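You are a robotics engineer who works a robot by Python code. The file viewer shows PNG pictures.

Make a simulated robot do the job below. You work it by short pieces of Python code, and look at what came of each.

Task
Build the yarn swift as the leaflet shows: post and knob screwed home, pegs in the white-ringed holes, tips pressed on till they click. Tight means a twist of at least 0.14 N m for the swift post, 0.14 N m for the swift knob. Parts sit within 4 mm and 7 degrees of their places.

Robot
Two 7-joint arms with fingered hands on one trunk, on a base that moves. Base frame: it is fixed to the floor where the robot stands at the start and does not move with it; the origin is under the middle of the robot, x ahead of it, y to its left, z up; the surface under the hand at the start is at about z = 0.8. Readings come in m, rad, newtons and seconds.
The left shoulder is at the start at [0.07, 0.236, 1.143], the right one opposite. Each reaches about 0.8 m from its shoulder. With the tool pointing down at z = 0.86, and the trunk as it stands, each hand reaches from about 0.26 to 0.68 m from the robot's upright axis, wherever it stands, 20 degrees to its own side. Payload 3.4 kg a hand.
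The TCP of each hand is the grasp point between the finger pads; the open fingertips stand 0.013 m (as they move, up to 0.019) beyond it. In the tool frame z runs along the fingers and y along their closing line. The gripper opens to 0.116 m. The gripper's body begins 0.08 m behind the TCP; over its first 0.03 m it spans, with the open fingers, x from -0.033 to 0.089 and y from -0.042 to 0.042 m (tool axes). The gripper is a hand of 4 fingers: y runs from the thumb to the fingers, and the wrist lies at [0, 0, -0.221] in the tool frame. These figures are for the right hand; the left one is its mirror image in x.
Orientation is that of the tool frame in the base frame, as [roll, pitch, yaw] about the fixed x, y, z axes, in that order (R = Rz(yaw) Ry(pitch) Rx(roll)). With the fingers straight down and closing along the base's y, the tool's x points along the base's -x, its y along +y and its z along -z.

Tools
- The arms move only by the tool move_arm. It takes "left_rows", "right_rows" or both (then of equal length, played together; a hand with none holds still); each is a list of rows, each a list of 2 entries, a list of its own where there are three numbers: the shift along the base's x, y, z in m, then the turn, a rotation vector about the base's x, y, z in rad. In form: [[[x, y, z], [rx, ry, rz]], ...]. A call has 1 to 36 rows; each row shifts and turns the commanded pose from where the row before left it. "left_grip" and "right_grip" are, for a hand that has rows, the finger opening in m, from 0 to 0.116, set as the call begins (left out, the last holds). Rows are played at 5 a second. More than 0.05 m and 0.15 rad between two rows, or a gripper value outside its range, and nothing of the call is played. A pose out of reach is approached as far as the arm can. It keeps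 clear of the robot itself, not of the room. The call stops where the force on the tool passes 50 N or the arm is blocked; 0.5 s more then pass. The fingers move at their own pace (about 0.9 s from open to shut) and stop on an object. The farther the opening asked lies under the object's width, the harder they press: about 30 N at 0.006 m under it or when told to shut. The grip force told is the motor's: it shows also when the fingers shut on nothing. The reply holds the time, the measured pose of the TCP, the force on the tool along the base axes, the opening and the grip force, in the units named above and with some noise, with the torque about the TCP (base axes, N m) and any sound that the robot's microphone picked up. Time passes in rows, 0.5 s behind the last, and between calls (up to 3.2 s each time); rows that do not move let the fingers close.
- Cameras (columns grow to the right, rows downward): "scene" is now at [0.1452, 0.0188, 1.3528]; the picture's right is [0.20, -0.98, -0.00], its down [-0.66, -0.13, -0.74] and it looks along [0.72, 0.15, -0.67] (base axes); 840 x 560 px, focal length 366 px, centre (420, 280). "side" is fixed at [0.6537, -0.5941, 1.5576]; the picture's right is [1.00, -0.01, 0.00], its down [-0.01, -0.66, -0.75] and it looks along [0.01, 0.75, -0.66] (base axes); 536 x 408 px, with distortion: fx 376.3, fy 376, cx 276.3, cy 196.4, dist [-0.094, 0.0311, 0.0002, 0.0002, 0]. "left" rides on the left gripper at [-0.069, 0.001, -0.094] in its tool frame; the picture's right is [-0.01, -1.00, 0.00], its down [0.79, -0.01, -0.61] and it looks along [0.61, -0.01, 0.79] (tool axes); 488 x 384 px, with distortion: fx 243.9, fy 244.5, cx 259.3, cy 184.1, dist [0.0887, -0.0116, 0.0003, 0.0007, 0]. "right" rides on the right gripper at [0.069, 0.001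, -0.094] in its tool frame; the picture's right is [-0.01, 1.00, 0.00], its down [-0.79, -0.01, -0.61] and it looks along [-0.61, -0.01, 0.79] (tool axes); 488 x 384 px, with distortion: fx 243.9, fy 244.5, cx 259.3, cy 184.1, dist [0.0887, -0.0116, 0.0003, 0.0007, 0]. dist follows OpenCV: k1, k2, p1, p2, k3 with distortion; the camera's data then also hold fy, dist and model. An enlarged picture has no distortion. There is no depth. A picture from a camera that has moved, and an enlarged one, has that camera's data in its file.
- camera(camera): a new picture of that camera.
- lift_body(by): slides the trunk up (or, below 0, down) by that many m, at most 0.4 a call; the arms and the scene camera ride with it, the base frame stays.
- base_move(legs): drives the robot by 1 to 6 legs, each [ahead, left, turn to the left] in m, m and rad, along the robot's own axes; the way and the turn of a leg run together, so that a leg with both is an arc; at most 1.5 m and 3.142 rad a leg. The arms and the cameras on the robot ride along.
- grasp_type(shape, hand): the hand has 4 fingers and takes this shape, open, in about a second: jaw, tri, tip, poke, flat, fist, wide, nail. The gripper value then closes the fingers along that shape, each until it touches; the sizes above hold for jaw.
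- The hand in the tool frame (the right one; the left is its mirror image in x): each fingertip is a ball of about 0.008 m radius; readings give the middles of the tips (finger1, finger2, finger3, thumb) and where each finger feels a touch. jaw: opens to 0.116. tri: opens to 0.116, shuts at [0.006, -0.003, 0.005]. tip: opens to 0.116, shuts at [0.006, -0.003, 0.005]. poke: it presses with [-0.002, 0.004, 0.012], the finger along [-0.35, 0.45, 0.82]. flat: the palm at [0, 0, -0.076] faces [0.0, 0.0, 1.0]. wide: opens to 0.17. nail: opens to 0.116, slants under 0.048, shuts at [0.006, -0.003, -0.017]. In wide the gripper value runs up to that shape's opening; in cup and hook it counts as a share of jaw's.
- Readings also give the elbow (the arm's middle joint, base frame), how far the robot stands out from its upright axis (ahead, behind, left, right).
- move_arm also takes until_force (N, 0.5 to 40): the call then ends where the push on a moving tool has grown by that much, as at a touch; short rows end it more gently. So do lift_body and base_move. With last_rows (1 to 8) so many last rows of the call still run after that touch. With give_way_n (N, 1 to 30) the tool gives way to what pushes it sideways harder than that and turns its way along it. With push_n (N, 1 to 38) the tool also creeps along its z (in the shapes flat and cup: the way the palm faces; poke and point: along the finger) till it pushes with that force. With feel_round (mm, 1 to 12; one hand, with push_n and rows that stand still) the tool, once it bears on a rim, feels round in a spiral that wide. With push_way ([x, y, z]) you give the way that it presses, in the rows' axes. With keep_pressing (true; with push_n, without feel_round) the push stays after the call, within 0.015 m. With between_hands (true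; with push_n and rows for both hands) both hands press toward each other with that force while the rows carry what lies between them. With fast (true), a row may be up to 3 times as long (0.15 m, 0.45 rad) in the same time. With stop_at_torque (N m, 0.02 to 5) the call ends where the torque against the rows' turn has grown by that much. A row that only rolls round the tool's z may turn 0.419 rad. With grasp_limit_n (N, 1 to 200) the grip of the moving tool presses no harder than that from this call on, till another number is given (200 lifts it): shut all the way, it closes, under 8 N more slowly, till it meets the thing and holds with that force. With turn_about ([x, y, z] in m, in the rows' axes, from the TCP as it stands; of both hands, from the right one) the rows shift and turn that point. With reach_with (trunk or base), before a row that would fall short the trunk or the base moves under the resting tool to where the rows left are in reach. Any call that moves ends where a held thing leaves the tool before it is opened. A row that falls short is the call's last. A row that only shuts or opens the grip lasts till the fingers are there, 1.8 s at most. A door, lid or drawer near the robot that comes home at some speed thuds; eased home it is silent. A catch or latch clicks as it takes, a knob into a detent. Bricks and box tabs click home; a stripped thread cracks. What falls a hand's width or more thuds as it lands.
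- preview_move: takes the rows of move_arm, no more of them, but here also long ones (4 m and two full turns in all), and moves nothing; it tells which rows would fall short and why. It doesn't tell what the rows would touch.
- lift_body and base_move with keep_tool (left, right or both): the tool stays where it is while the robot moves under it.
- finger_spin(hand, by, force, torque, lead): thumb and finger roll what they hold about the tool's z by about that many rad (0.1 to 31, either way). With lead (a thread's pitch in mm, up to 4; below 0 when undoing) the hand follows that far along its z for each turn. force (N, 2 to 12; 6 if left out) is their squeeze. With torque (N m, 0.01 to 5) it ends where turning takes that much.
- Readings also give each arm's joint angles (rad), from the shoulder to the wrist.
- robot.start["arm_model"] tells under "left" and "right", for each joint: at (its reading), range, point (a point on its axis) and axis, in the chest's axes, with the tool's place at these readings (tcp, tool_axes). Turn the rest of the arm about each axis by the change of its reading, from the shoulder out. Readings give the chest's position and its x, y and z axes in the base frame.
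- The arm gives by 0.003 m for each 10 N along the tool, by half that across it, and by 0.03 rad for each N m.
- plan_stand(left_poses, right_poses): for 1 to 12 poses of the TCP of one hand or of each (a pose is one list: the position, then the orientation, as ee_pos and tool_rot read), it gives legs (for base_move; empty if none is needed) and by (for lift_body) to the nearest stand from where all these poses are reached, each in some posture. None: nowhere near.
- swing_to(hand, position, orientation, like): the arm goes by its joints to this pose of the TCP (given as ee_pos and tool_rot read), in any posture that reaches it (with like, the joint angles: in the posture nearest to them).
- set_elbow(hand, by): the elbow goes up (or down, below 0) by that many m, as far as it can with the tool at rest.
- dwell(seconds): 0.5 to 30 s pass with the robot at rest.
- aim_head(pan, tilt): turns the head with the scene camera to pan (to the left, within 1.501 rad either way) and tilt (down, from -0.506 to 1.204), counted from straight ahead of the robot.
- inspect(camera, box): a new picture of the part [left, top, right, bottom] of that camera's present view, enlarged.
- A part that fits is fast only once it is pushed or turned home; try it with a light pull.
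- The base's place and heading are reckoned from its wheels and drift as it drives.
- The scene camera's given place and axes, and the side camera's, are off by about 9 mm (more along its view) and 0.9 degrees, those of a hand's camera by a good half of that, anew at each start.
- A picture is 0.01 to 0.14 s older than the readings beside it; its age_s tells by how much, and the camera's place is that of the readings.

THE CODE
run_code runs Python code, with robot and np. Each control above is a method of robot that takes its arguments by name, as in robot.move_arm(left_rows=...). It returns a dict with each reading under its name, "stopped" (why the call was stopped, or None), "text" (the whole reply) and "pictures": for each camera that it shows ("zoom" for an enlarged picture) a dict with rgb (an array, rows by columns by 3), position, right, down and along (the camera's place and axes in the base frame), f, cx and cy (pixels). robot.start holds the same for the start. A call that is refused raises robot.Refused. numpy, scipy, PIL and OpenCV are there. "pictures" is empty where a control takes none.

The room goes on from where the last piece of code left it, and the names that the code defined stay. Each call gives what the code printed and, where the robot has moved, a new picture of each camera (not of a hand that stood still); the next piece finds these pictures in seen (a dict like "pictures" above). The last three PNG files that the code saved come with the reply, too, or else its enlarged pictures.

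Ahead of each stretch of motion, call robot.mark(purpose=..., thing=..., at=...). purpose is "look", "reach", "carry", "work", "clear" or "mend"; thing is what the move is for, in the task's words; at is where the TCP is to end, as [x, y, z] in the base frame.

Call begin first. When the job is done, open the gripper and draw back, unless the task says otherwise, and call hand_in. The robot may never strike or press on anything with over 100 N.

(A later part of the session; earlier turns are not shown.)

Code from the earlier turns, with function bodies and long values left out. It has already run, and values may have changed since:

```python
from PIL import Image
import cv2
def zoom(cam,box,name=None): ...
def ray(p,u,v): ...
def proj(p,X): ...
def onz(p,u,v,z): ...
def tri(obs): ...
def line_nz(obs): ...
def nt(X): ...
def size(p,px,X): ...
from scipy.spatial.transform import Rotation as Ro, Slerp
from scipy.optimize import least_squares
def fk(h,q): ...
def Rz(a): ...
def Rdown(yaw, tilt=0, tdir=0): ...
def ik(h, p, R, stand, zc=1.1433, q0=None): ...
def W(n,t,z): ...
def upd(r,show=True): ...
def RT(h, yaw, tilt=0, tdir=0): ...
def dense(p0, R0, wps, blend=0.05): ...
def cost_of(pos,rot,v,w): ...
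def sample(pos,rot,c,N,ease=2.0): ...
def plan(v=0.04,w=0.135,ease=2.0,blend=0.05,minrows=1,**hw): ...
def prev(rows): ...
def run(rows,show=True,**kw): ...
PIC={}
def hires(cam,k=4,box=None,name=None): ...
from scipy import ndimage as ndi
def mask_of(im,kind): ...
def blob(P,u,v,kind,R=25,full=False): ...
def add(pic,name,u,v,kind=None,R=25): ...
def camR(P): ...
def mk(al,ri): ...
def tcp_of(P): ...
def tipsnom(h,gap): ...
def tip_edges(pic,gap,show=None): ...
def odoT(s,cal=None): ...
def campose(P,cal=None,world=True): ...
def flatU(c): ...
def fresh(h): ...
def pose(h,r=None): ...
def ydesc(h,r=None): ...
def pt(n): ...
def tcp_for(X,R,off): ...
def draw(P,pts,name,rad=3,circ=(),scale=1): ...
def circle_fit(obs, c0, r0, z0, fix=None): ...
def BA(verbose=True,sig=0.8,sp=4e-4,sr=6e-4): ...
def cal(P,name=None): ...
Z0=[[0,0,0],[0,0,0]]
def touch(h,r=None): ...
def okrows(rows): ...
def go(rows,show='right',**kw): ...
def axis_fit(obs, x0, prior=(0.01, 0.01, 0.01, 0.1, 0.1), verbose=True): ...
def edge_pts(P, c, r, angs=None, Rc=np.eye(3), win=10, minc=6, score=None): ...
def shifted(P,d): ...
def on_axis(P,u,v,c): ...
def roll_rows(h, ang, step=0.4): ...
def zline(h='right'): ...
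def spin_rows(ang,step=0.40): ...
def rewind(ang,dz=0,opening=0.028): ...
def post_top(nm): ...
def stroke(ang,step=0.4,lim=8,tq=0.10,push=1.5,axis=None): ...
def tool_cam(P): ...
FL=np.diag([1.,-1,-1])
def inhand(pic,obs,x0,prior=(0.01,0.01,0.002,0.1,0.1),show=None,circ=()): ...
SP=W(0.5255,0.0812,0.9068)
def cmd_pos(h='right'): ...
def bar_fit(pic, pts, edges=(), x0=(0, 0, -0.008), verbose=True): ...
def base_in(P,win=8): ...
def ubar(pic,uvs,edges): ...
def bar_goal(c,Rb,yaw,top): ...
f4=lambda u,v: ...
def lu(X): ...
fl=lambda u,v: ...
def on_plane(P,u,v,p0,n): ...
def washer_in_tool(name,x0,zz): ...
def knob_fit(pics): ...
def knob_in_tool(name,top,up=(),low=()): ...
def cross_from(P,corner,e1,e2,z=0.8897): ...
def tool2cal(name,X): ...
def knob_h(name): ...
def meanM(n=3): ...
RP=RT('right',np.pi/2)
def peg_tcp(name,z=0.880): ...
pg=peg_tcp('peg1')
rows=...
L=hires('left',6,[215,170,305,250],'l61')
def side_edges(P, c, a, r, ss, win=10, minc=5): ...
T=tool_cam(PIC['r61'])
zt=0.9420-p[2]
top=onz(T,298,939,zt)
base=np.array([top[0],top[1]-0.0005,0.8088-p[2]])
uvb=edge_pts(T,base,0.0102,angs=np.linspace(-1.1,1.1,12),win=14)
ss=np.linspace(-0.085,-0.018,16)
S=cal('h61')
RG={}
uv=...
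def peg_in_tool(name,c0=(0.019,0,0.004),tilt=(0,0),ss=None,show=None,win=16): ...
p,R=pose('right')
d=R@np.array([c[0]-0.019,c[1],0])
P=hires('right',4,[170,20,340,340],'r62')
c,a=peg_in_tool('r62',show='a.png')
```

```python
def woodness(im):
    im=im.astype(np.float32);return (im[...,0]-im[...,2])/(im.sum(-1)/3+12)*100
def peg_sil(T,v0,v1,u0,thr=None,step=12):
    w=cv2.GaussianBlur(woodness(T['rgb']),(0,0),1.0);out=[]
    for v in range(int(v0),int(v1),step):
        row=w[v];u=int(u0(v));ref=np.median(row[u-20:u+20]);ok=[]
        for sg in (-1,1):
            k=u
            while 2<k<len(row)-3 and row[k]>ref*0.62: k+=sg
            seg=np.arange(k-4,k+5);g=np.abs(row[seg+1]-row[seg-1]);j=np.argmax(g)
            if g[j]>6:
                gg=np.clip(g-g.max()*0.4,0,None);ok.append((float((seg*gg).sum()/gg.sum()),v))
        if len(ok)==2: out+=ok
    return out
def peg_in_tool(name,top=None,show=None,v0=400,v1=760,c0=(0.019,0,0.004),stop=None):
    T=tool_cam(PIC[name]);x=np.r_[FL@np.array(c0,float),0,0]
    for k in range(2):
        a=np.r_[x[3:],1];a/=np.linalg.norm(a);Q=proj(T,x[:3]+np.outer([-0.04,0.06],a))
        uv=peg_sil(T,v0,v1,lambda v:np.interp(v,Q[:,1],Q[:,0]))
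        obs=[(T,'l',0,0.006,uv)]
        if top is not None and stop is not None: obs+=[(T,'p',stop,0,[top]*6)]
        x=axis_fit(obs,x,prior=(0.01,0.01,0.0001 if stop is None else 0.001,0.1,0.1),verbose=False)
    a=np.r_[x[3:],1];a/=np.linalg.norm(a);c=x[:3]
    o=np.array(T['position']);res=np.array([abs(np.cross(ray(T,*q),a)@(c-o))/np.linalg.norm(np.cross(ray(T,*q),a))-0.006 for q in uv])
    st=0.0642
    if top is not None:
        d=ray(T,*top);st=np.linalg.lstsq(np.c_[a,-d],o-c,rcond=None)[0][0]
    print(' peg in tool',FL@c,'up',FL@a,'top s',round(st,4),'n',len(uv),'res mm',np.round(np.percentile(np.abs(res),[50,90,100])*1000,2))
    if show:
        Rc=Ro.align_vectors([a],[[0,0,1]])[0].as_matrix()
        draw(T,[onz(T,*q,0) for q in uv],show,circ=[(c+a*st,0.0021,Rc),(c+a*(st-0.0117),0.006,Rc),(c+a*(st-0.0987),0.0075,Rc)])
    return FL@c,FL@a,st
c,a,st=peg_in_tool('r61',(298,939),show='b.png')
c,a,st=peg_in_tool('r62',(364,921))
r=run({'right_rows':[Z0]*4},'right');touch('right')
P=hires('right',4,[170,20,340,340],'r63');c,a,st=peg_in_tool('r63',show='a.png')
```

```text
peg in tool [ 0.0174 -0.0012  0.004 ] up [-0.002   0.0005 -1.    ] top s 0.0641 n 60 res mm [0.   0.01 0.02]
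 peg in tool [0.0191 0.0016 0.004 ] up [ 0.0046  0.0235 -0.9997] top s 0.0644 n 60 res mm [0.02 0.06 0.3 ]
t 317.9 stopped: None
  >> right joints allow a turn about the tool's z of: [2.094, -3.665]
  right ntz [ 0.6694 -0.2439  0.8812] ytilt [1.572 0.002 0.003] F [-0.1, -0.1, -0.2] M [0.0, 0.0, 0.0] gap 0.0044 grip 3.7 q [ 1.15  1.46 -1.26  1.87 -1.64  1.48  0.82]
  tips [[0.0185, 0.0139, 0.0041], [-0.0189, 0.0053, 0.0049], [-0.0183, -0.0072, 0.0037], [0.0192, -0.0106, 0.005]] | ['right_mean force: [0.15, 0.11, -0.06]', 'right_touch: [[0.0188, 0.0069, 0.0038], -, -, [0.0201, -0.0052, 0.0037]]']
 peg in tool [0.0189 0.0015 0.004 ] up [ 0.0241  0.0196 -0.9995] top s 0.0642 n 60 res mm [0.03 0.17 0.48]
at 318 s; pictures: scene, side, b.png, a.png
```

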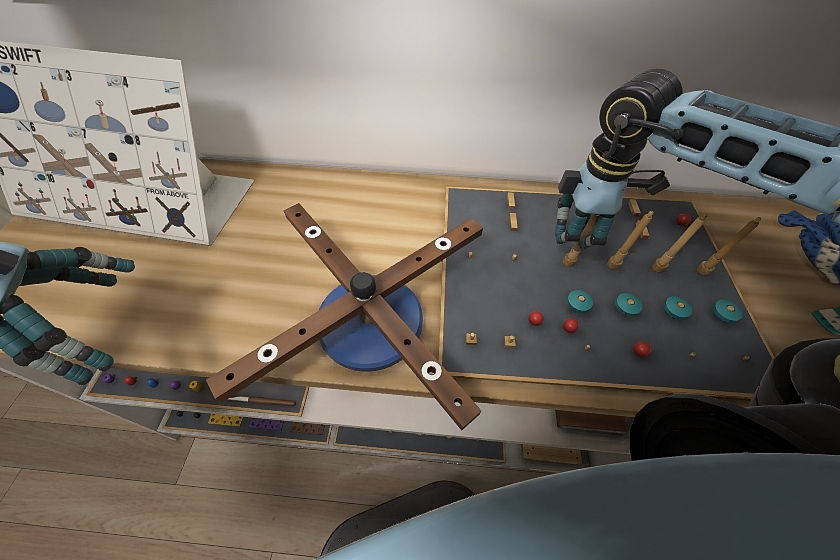

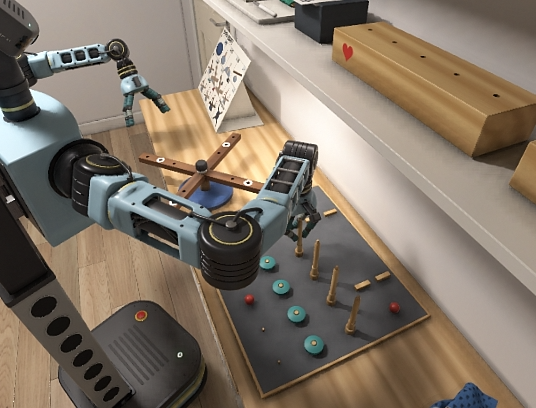

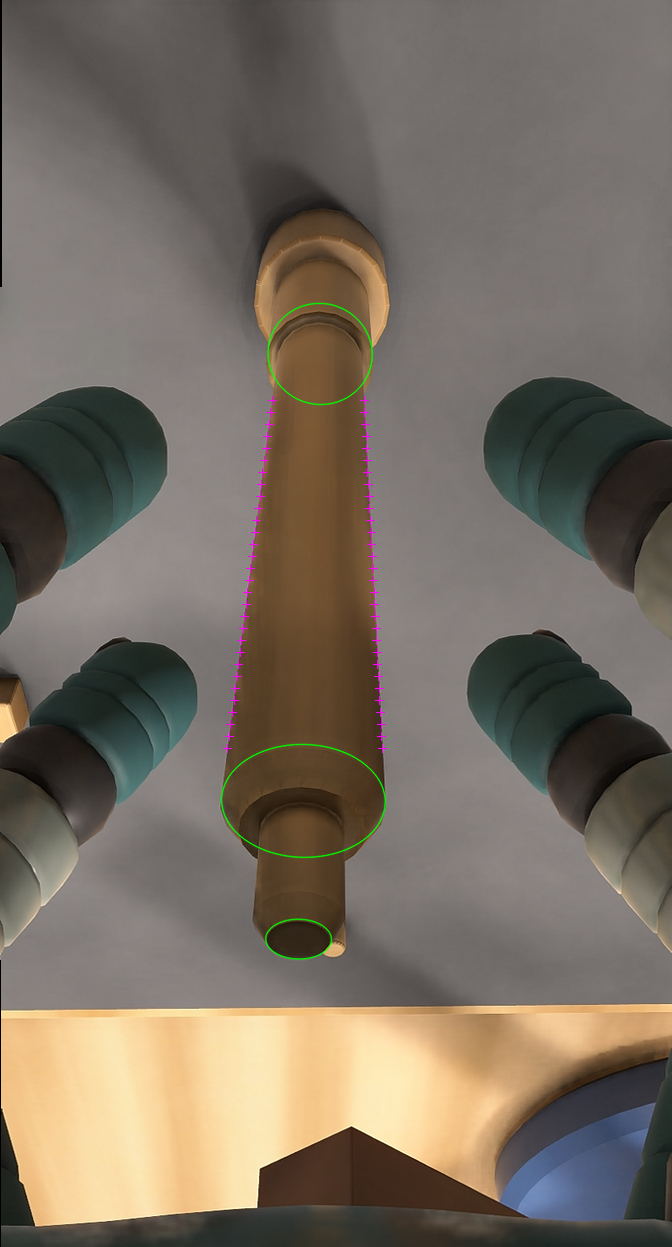

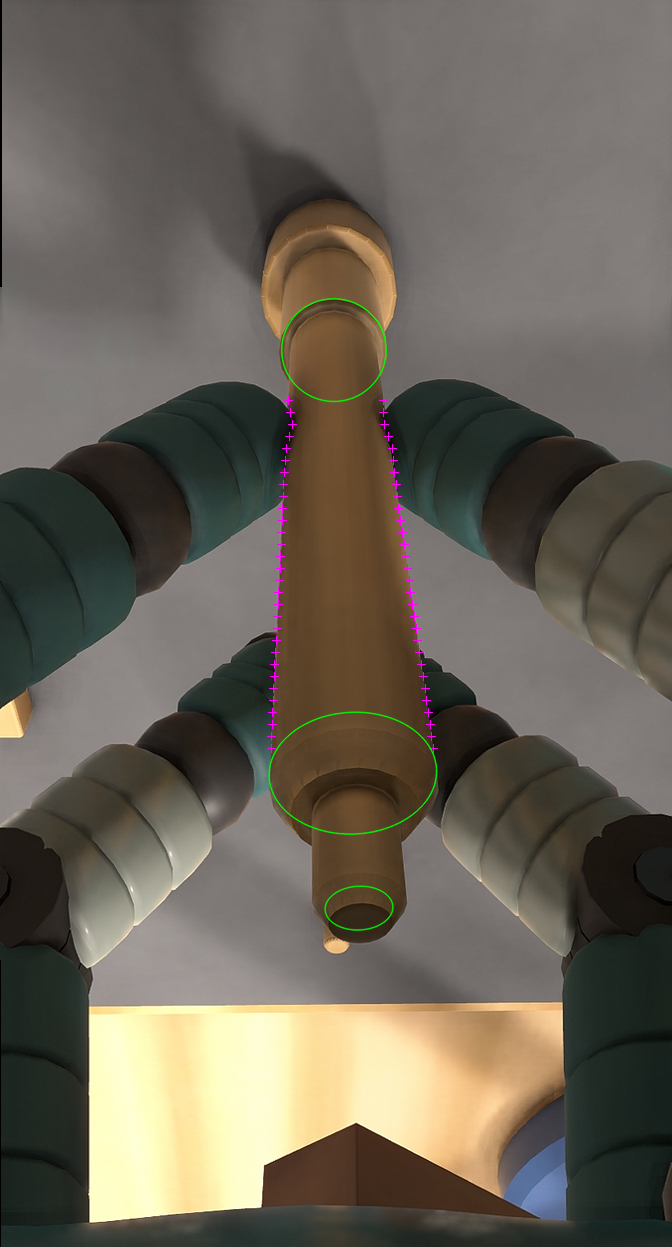

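```python
p,R=pose('right')
ring=RG['FL']-(np.mean(list(RG.values()),0)-np.r_[SP[:2],0.8897])
robot.mark(purpose='carry',thing='peg 1',at=[float(ring[0]),float(ring[1]),0.95])
r=run({'right_rows':[Z0]*2},'right',right_grip=0.0,grasp_limit_n=12);touch('right')
r=go(plan(v=0.016,right=[(p+[0,0,0.035],R,0.012),(p+W(-0.003,0.015,0.06),R)]));touch('right')
P=hires('right',4,[170,20,340,340],'r64');c,a,st=peg_in_tool('r64',show='a.png',v0=515)
```

```text
t 318.4 stopped: None
  >> right joints allow a turn about the tool's z of: [2.094, -3.665]
  right ntz [ 0.6694 -0.2439  0.8812] ytilt [1.572 0.002 0.003] F [0.1, -0.4, 0.3] M [-0.01, -0.02, 0.03] gap 0.0041 grip 5.8 q [ 1.15  1.46 -1.26  1.87 -1.64  1.48  0.82]
  tips [[0.0187, 0.0138, 0.0037], [-0.0189, 0.0053, 0.0049], [-0.0185, -0.0061, 0.0054], [0.0182, -0.0105, 0.0044]] | ['right_mean force: [0.26, 0.01, 0.01]', 'right_touch: [[0.0189, 0.007, 0.0041], -, -, [0.0198, -0.0058, 0.0043]]']
rows 6
t 320.0 stopped: None
  >> right joints allow a turn about the tool's z of: [2.094, -3.84]
  right ntz [ 0.6669 -0.228   0.9398] ytilt [1.572 0.002 0.003] F [0.7, 0.1, -0.5] M [-0.02, -0.01, 0.01] gap 0.0042 grip 5.4 q [ 1.24  1.43 -1.17  1.89 -1.59  1.66  0.87]
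  tips [[0.0187, 0.0138, 0.0037], [-0.0189, 0.0053, 0.0049], [-0.0185, -0.0061, 0.0054], [0.0182, -0.0105, 0.0044]] | ['right_touch: [[0.0186, 0.0056, 0.0041], -, -, [0.0199, -0.0053, 0.0043]]']
 peg in tool [0.0194 0.0015 0.004 ] up [ 0.013   0.0238 -0.9996] top s 0.0642 n 42 res mm [0.02 0.04 0.06]
at 320 s; pictures: scene, right, side, a.png
```

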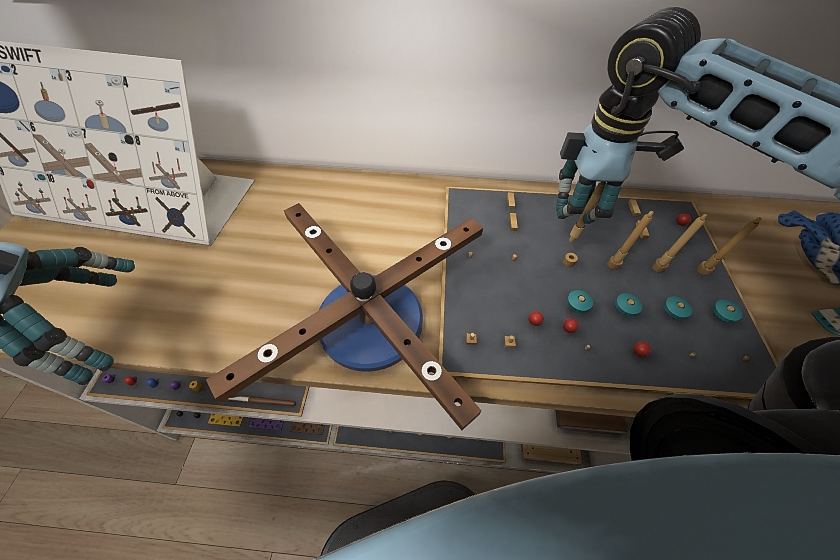

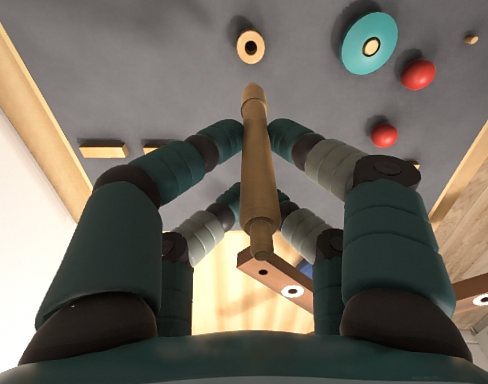

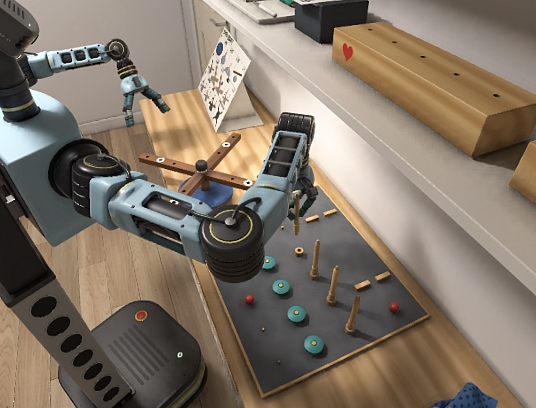

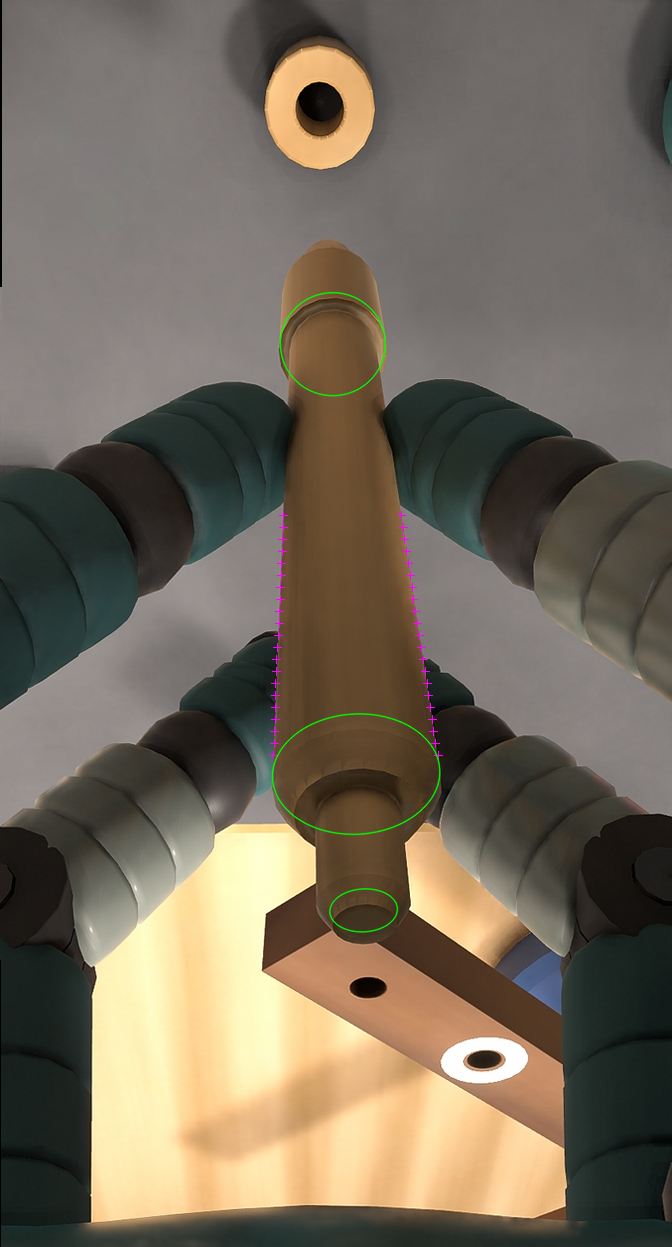

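```python
def peg_fit(name,top,collar,v0=515,v1=760,show=None,c0=(0.019,0.001,0.004)):
    T=tool_cam(PIC[name]);c=FL@np.array(c0,float)
    tp=onz(T,*top,0.060);a=tp-c;a/=a[2];x=np.r_[tp,a[:2]]
    Q=np.array([collar,top],float)
    uv=peg_sil(T,v0,v1,lambda v:np.interp(v,Q[:,1],Q[:,0]))
    obs=[(T,'l',0,0.006,uv),(T,'p',0,0,[top]*6),(T,'c',PEG['sc'],0.0075,[collar]*6)]
    x=axis_fit(obs,x,prior=(0.01,0.01,0.002,0.1,0.1),verbose=False)
    a=np.r_[x[3:],1];a/=np.linalg.norm(a);tp=x[:3]
    pin=tp+a*(-0.004-tp[2])/a[2];tip=tp-a*PEG['L']
    print(' peg top',FL@tp,'pinch',FL@pin,'tip',FL@tip,'up',FL@a)
    if show:
        Rc=Ro.align_vectors([a],[[0,0,1]])[0].as_matrix()
        draw(T,[],show,circ=[(tp,0.0021,Rc),(tp+a*PEG['sc'],0.0075,Rc),(tip+a*0.001,0.004,Rc)])
    return FL@tip,FL@a,FL@tp
PEG=dict(sc=-0.096,L=0.133)
T=tool_cam(PIC['r61']);c,a,st=peg_in_tool('r61',(298,939));tp=FL@(c+a*st)
X=on_plane(T,320,313,tp+np.array([0.0075,0,0]),np.array([1.,0,0]));print('collar s',X[2]-tp[2]);PEG['sc']=X[2]-tp[2]
peg_fit('r61',(298,939),(320,313),v0=400)
tip,up,tp=peg_fit('r64',(365,923),(333,298),show='a.png')
def level(R0,up):
    # turn R0 so that the tool vector up points straight up
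    v=R0@up;ax=np.cross(v,[0,0,1.]);return Ro.from_rotvec(ax/np.linalg.norm(ax)*np.arcsin(np.linalg.norm(ax))).as_matrix()@R0
RQ=level(RT('right',1.75),up)
ph=tcp_for(ring+[0,0,0.006],RQ,tip);print(nt(ph),nt(ring))
p,R=pose('right')
rows=plan(v=0.036,right=[(np.r_[(p+W(-0.008,0.05,0))[:2],0.979],R,0.04),(np.r_[(ph+W(0,-0.02,0))[:2],0.979],RQ,0.015),(ph,RQ)])
print(okrows(rows),len(rows['right_rows']))
```

```text
peg in tool [ 0.0174 -0.0012  0.004 ] up [-0.002   0.0005 -1.    ] top s 0.0641 n 60 res mm [0.   0.01 0.02]
collar s -0.09514105299097729
 peg top [ 0.0174 -0.0011 -0.0602] pinch [ 0.0173 -0.0012  0.004 ] tip [ 0.0173 -0.0012  0.0728] up [ 0.0007  0.0006 -1.    ]
 peg top [ 0.0199  0.0031 -0.0609] pinch [0.0197 0.0015 0.004 ] tip [ 0.0194 -0.0002  0.072 ] up [ 0.004   0.0253 -0.9997]
[0.6351 0.202  0.9676] [0.637  0.1823 0.8897]
True 15
at 320 s; pictures: scene, side, a.png
```

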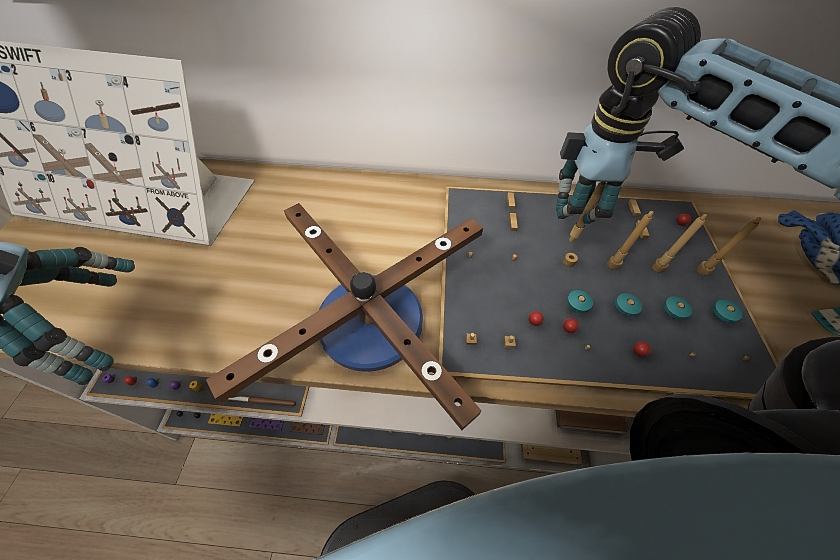

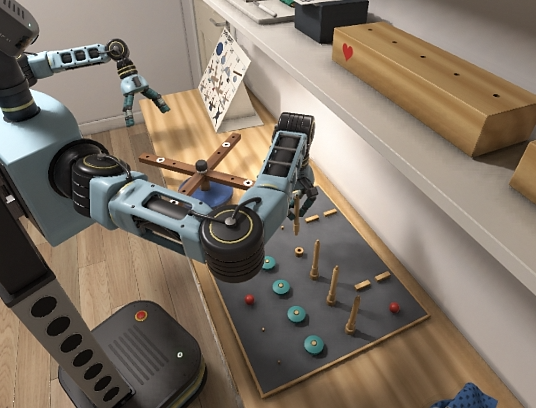

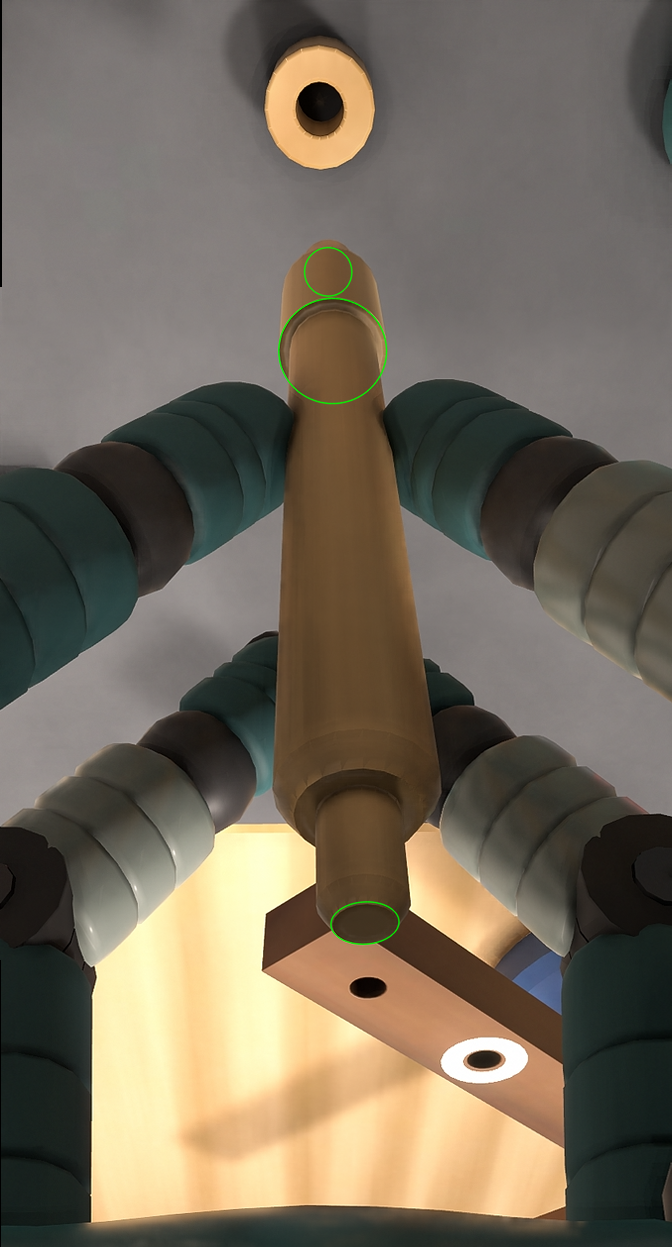

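```python
S=hires('scene',6,[550,175,620,270],'h64');S=cal('h64');Sd=hires('side',6,[275,180,325,260],'s64');Sd=cal('s64')
TP=tool2cal('r64',tp);TI=tool2cal('r64',tip);a=(TP-TI)/np.linalg.norm(TP-TI)
draw(S,[TP,TI],'a.png',circ=[(TP+a*PEG['sc'],0.0075),(TI+a*0.001,0.004),(TI+a*0.014,0.0075)],scale=2)
draw(Sd,[TP,TI],'b.png',circ=[(TP+a*PEG['sc'],0.0075),(TI+a*0.001,0.004),(TI+a*0.014,0.0075)],scale=2)
```

```text
at 320 s; pictures: a.png, b.png
```

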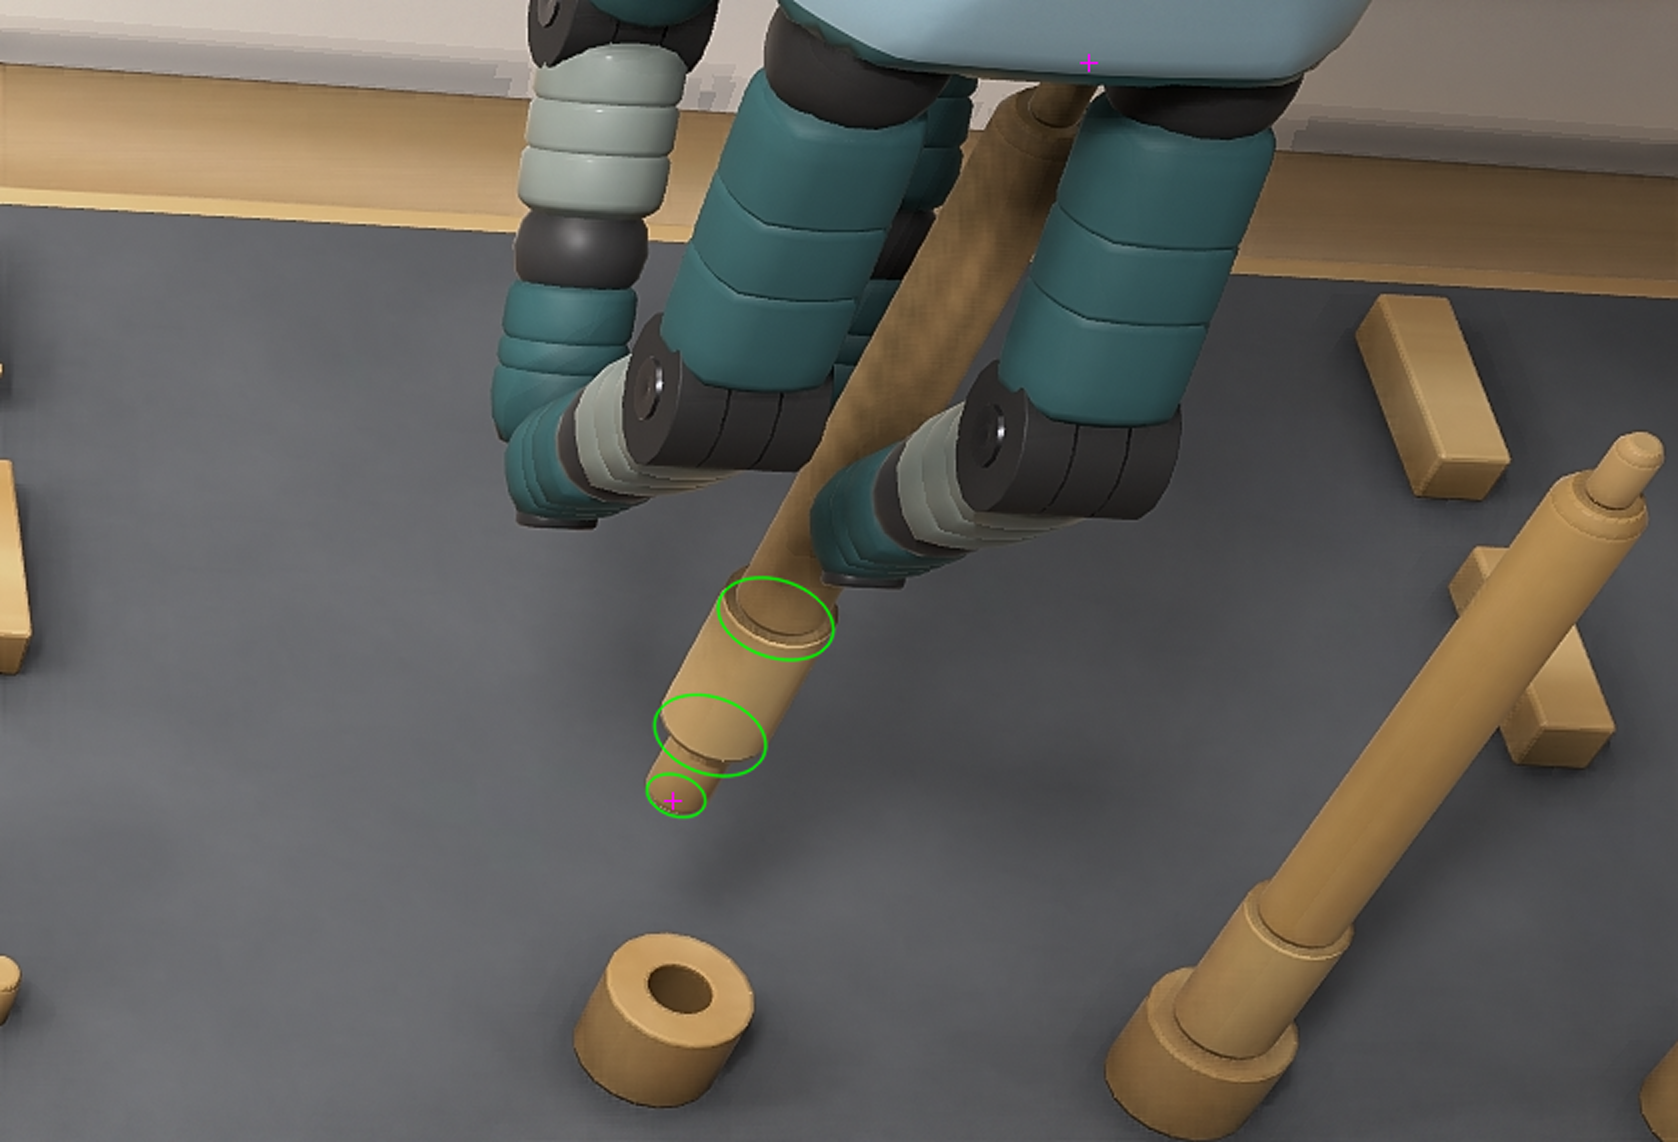

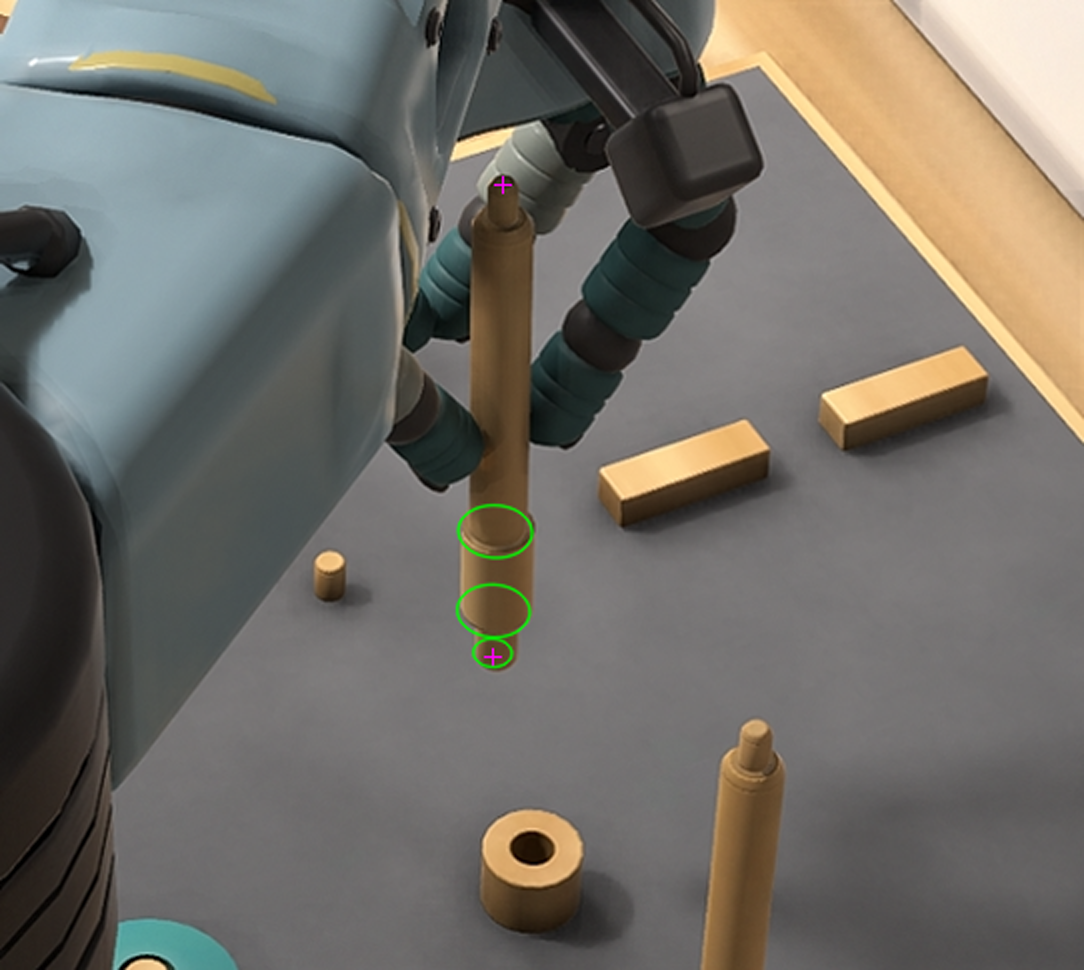

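```python
PEG['L']=0.134
go(rows);touch('right')
P=hires('right',4,[170,20,340,340],'r65');Image.fromarray(P['rgb']).save('a.png')
def crop(cam,X,half,k,name):
    c=robot.camera(camera=cam)['pictures'][cam];u,v=proj(c,X)
    return hires(cam,k,[int(u-half[0]),int(v-half[1]),int(u+half[0]),int(v+half[1])],name)
L=crop('left',ring+[0,0,0.02],(32,34),6,'l65');Image.fromarray(cv2.resize(L['rgb'],None,fx=2,fy=2,interpolation=cv2.INTER_CUBIC)).save('b.png')
S=crop('scene',ring+[0,0,0.02],(34,34),6,'h65');Image.fromarray(cv2.resize(S['rgb'],None,fx=2,fy=2,interpolation=cv2.INTER_CUBIC)).save('c.png')
```

```text
rows 15
t 323.6 stopped: None
  >> right joints allow a turn about the tool's z of: [1.92, -4.014]
  right ntz [0.6356 0.2035 0.9684] ytilt [ 1.746 -0.02  -0.011] F [-0.1, -0.2, -1.0] M [0.01, -0.01, 0.01] gap 0.0043 grip 5.2 q [ 1.56 -0.07 -1.36  0.75 -1.71  1.72  1.05]
  tips [[0.0187, 0.0138, 0.0037], [-0.0189, 0.0053, 0.0049], [-0.0185, -0.0061, 0.0054], [0.0182, -0.0105, 0.0044]] | ['right_touch: [[0.019, 0.0078, 0.0042], -, -, [0.0195, -0.0054, 0.0039]]']
at 324 s; pictures: scene, right, side, a.png, b.png, c.png
```

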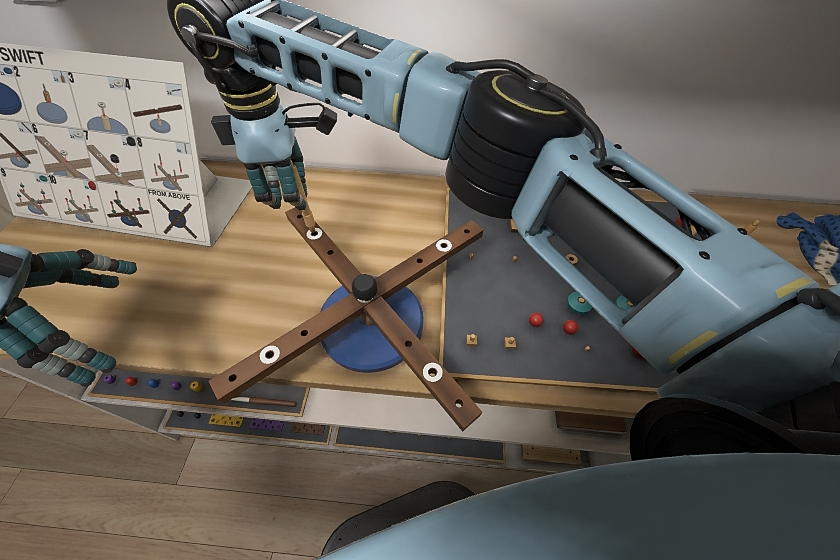

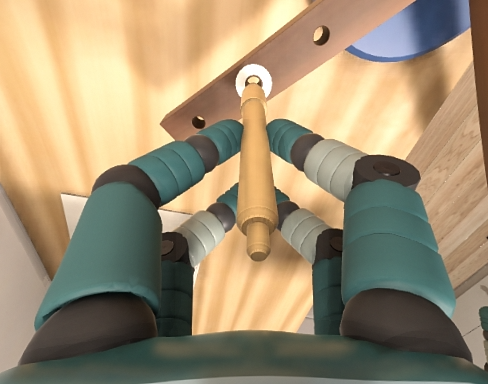

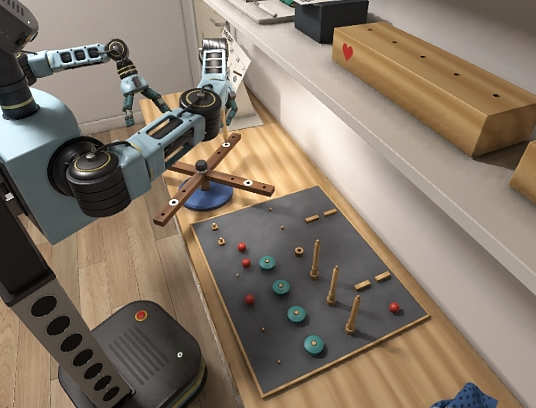

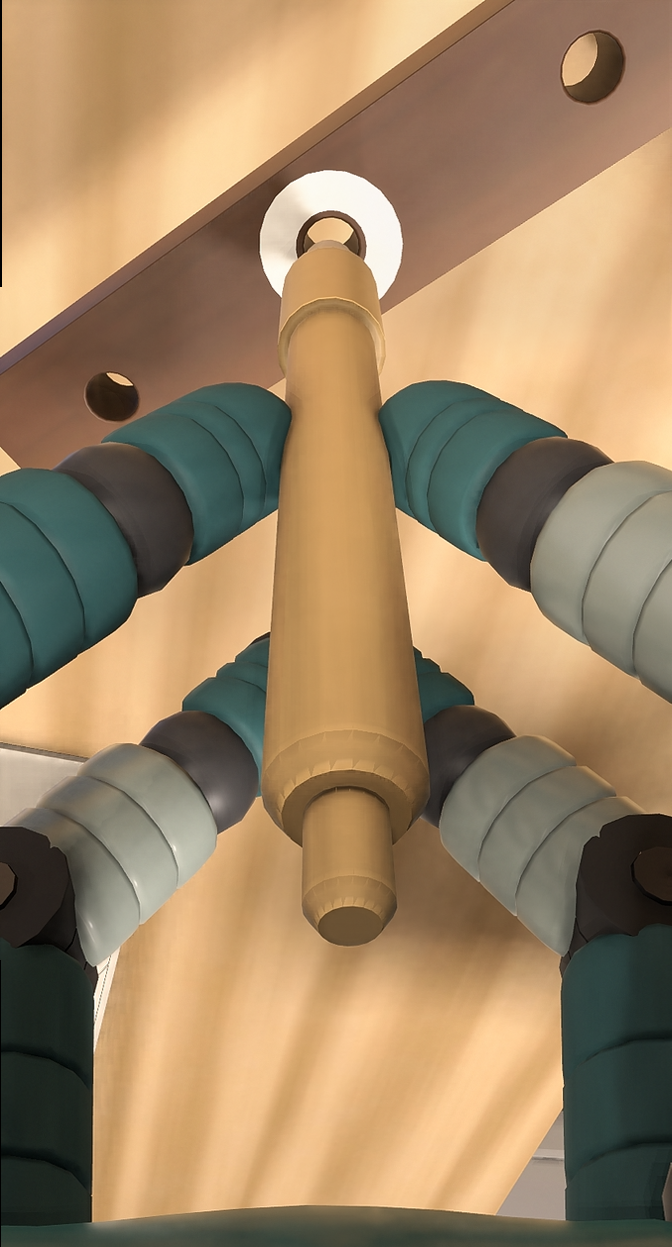

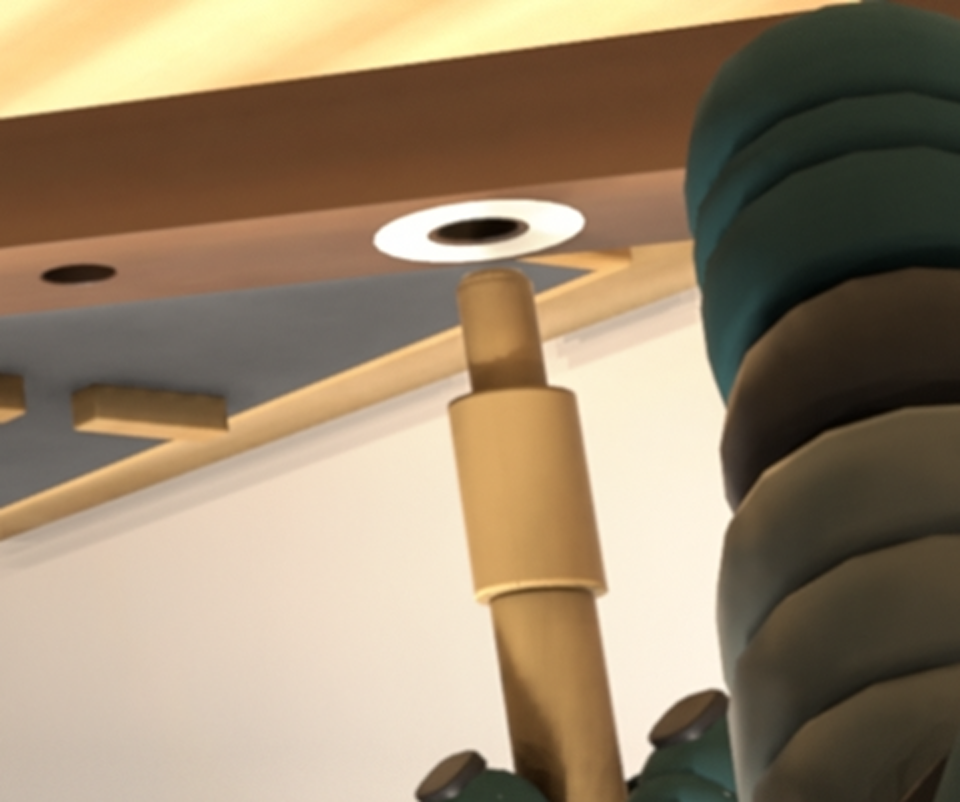

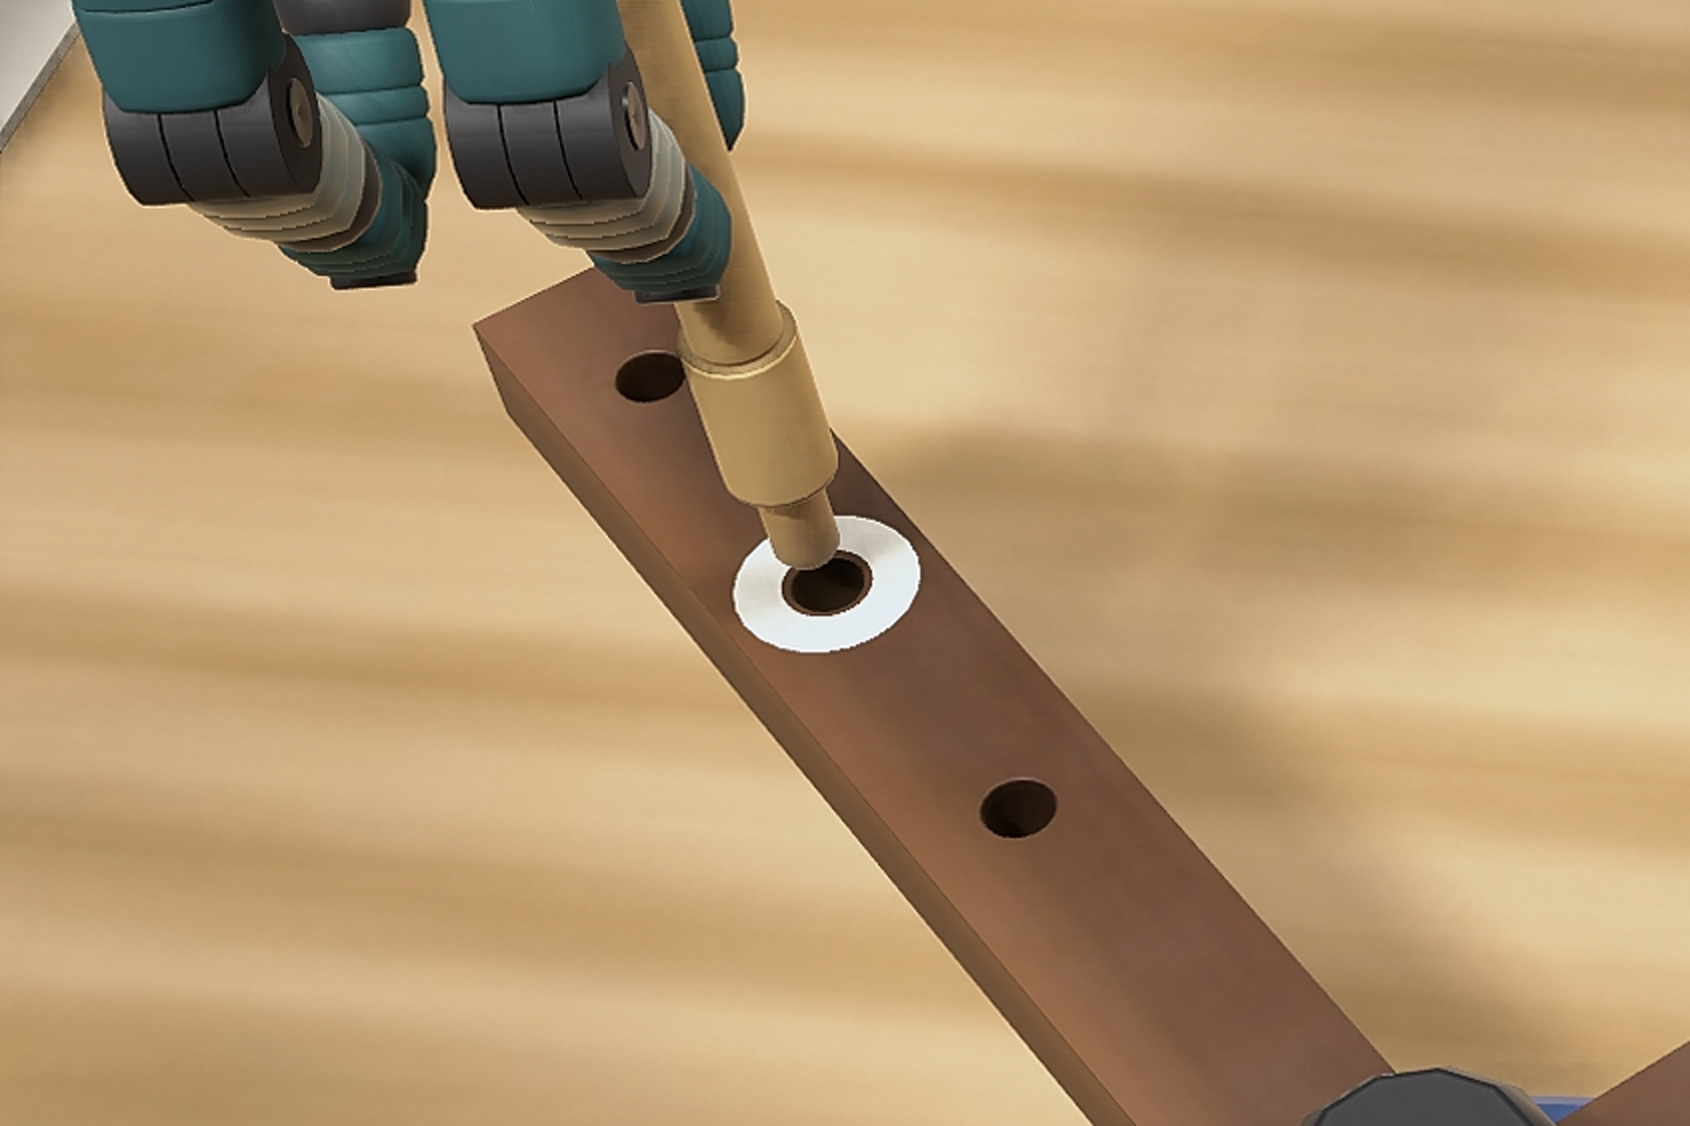

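```python
def whiteness(im):
    im=im.astype(np.float32);return im.min(-1)
def ring_anchor(name,X0,uv0=None,R0=0.0122):
    P=cal(name);X=np.array(X0) if uv0 is None else onz(P,*uv0,X0[2])
    for win in (12,5):
        uv=np.array(edge_pts(P,X,R0,win=win,score=whiteness,minc=12))
        Q=np.array([onz(P,*q,X0[2])[:2] for q in uv])
        s=least_squares(lambda x:np.r_[(np.linalg.norm(Q-x[:2],axis=1)-x[2])/0.00015,(x[2]-R0)/0.0003],np.r_[X[:2],R0],loss='cauchy',x_scale=1e-3)
        X=np.r_[s.x[:2],X0[2]]
    n=(np.abs(s.fun[:-1])<2).sum()
    print('  ',name,'ring',nt(X),'r',round(s.x[2],4),'inl',n,'/',len(uv))
    return dict(P,position=np.array(P['position'])+np.array(X0)-X),X
SEG=[(0.003,0.014,0.0044),(0.018,0.037,0.0073),(0.042,0.12,0.006)]
def peg_vs(Ps,tip0,a0,segs,show=True,wins=(9,5,3),extra=()):
    x=np.r_[tip0,a0[:2]/a0[2]]
    for win in wins:
        a=np.r_[x[3:],1];a/=np.linalg.norm(a);obs=[];UV=[]
        for P,sg in zip(Ps,segs):
            UV.append([])
            for s0,s1,r in sg:
                uv=side_edges(P,x[:3],a,r,np.linspace(s0,s1,6),win=win,minc=4)
                if uv: obs.append((P,'l',0,r,uv));UV[-1]+=uv
        x=axis_fit(obs+list(extra),x,prior=(0.01,0.01,0.003,0.1,0.1),verbose=(win==wins[-1]))
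    a=np.r_[x[3:],1];a/=np.linalg.norm(a)
    if show:
        ims=[]
        for P,uv in zip(Ps,UV):
            draw(P,[onz(P,*q,0.5) if ray(P,*q)[2]<-0.05 else np.array(P['position'])+ray(P,*q) for q in uv],'tmp.png',circ=[(x[:3]+a*0.001,0.0044),(x[:3]+a*0.016,0.0073),(x[:3]+a*0.039,0.0073)])
            im=np.array(Image.open('tmp.png'));u,v=proj(P,x[:3]+a*0.015).astype(int)
            im=np.pad(im,((200,200),(200,200),(0,0)))[v+30:v+370,u+80:u+320];ims.append(cv2.resize(im,None,fx=2,fy=2,interpolation=cv2.INTER_CUBIC))
        import os;os.remove('tmp.png');Image.fromarray(np.hstack(ims)).save('a.png')
    return x[:3],a
tip,up,tp=peg_fit('r65',(350,926),(331,298),v0=515)
Pr,Xr=ring_anchor('r65',ring,(331,243));Pl,Xl=ring_anchor('l65',ring,(239.5,115.2));Ph,Xh=ring_anchor('h65',ring,(413.5,292))
TI=tool2cal('r65',tip)+ring-Xr;TP=tool2cal('r65',tp)+ring-Xr;a0=(TP-TI)/np.linalg.norm(TP-TI);print('from right cam',nt(TI-ring),nt(a0))
TI2,a2=peg_vs([Pr,Pl,Ph],TI,a0,[[(0.022,0.037,0.0073),(0.095,0.118,0.006)],[SEG[0],SEG[1],(0.042,0.056,0.006)],[(0.003,0.009,0.0044),SEG[1]]])
print('offset',nt(TI2-ring),nt(a2))
```

```text
peg top [ 0.0406  0.0024 -0.0762] pinch [0.027  0.0014 0.004 ] tip [0.0182 0.0008 0.0559] up [ 0.1672  0.0119 -0.9859]
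   r65 ring [0.6364 0.182  0.8897] r 0.0124 inl 36 / 36
   l65 ring [0.6374 0.1815 0.8897] r 0.0127 inl 41 / 48
   h65 ring [0.6379 0.183  0.8897] r 0.0125 inl 42 / 43
from right cam [-0.0005  0.0032  0.0223] [ 0.0384 -0.1566  0.9869]
 fit ntz [0.6365 0.1876 0.912 ] tilt n,t [ 0.038  -0.1814] +- [0.3 0.5 3.  2.7 6. ] res mm 0.52
offset [-0.0005  0.0053  0.0223] [ 0.0373 -0.1783  0.9833]
at 324 s; pictures: a.png
```

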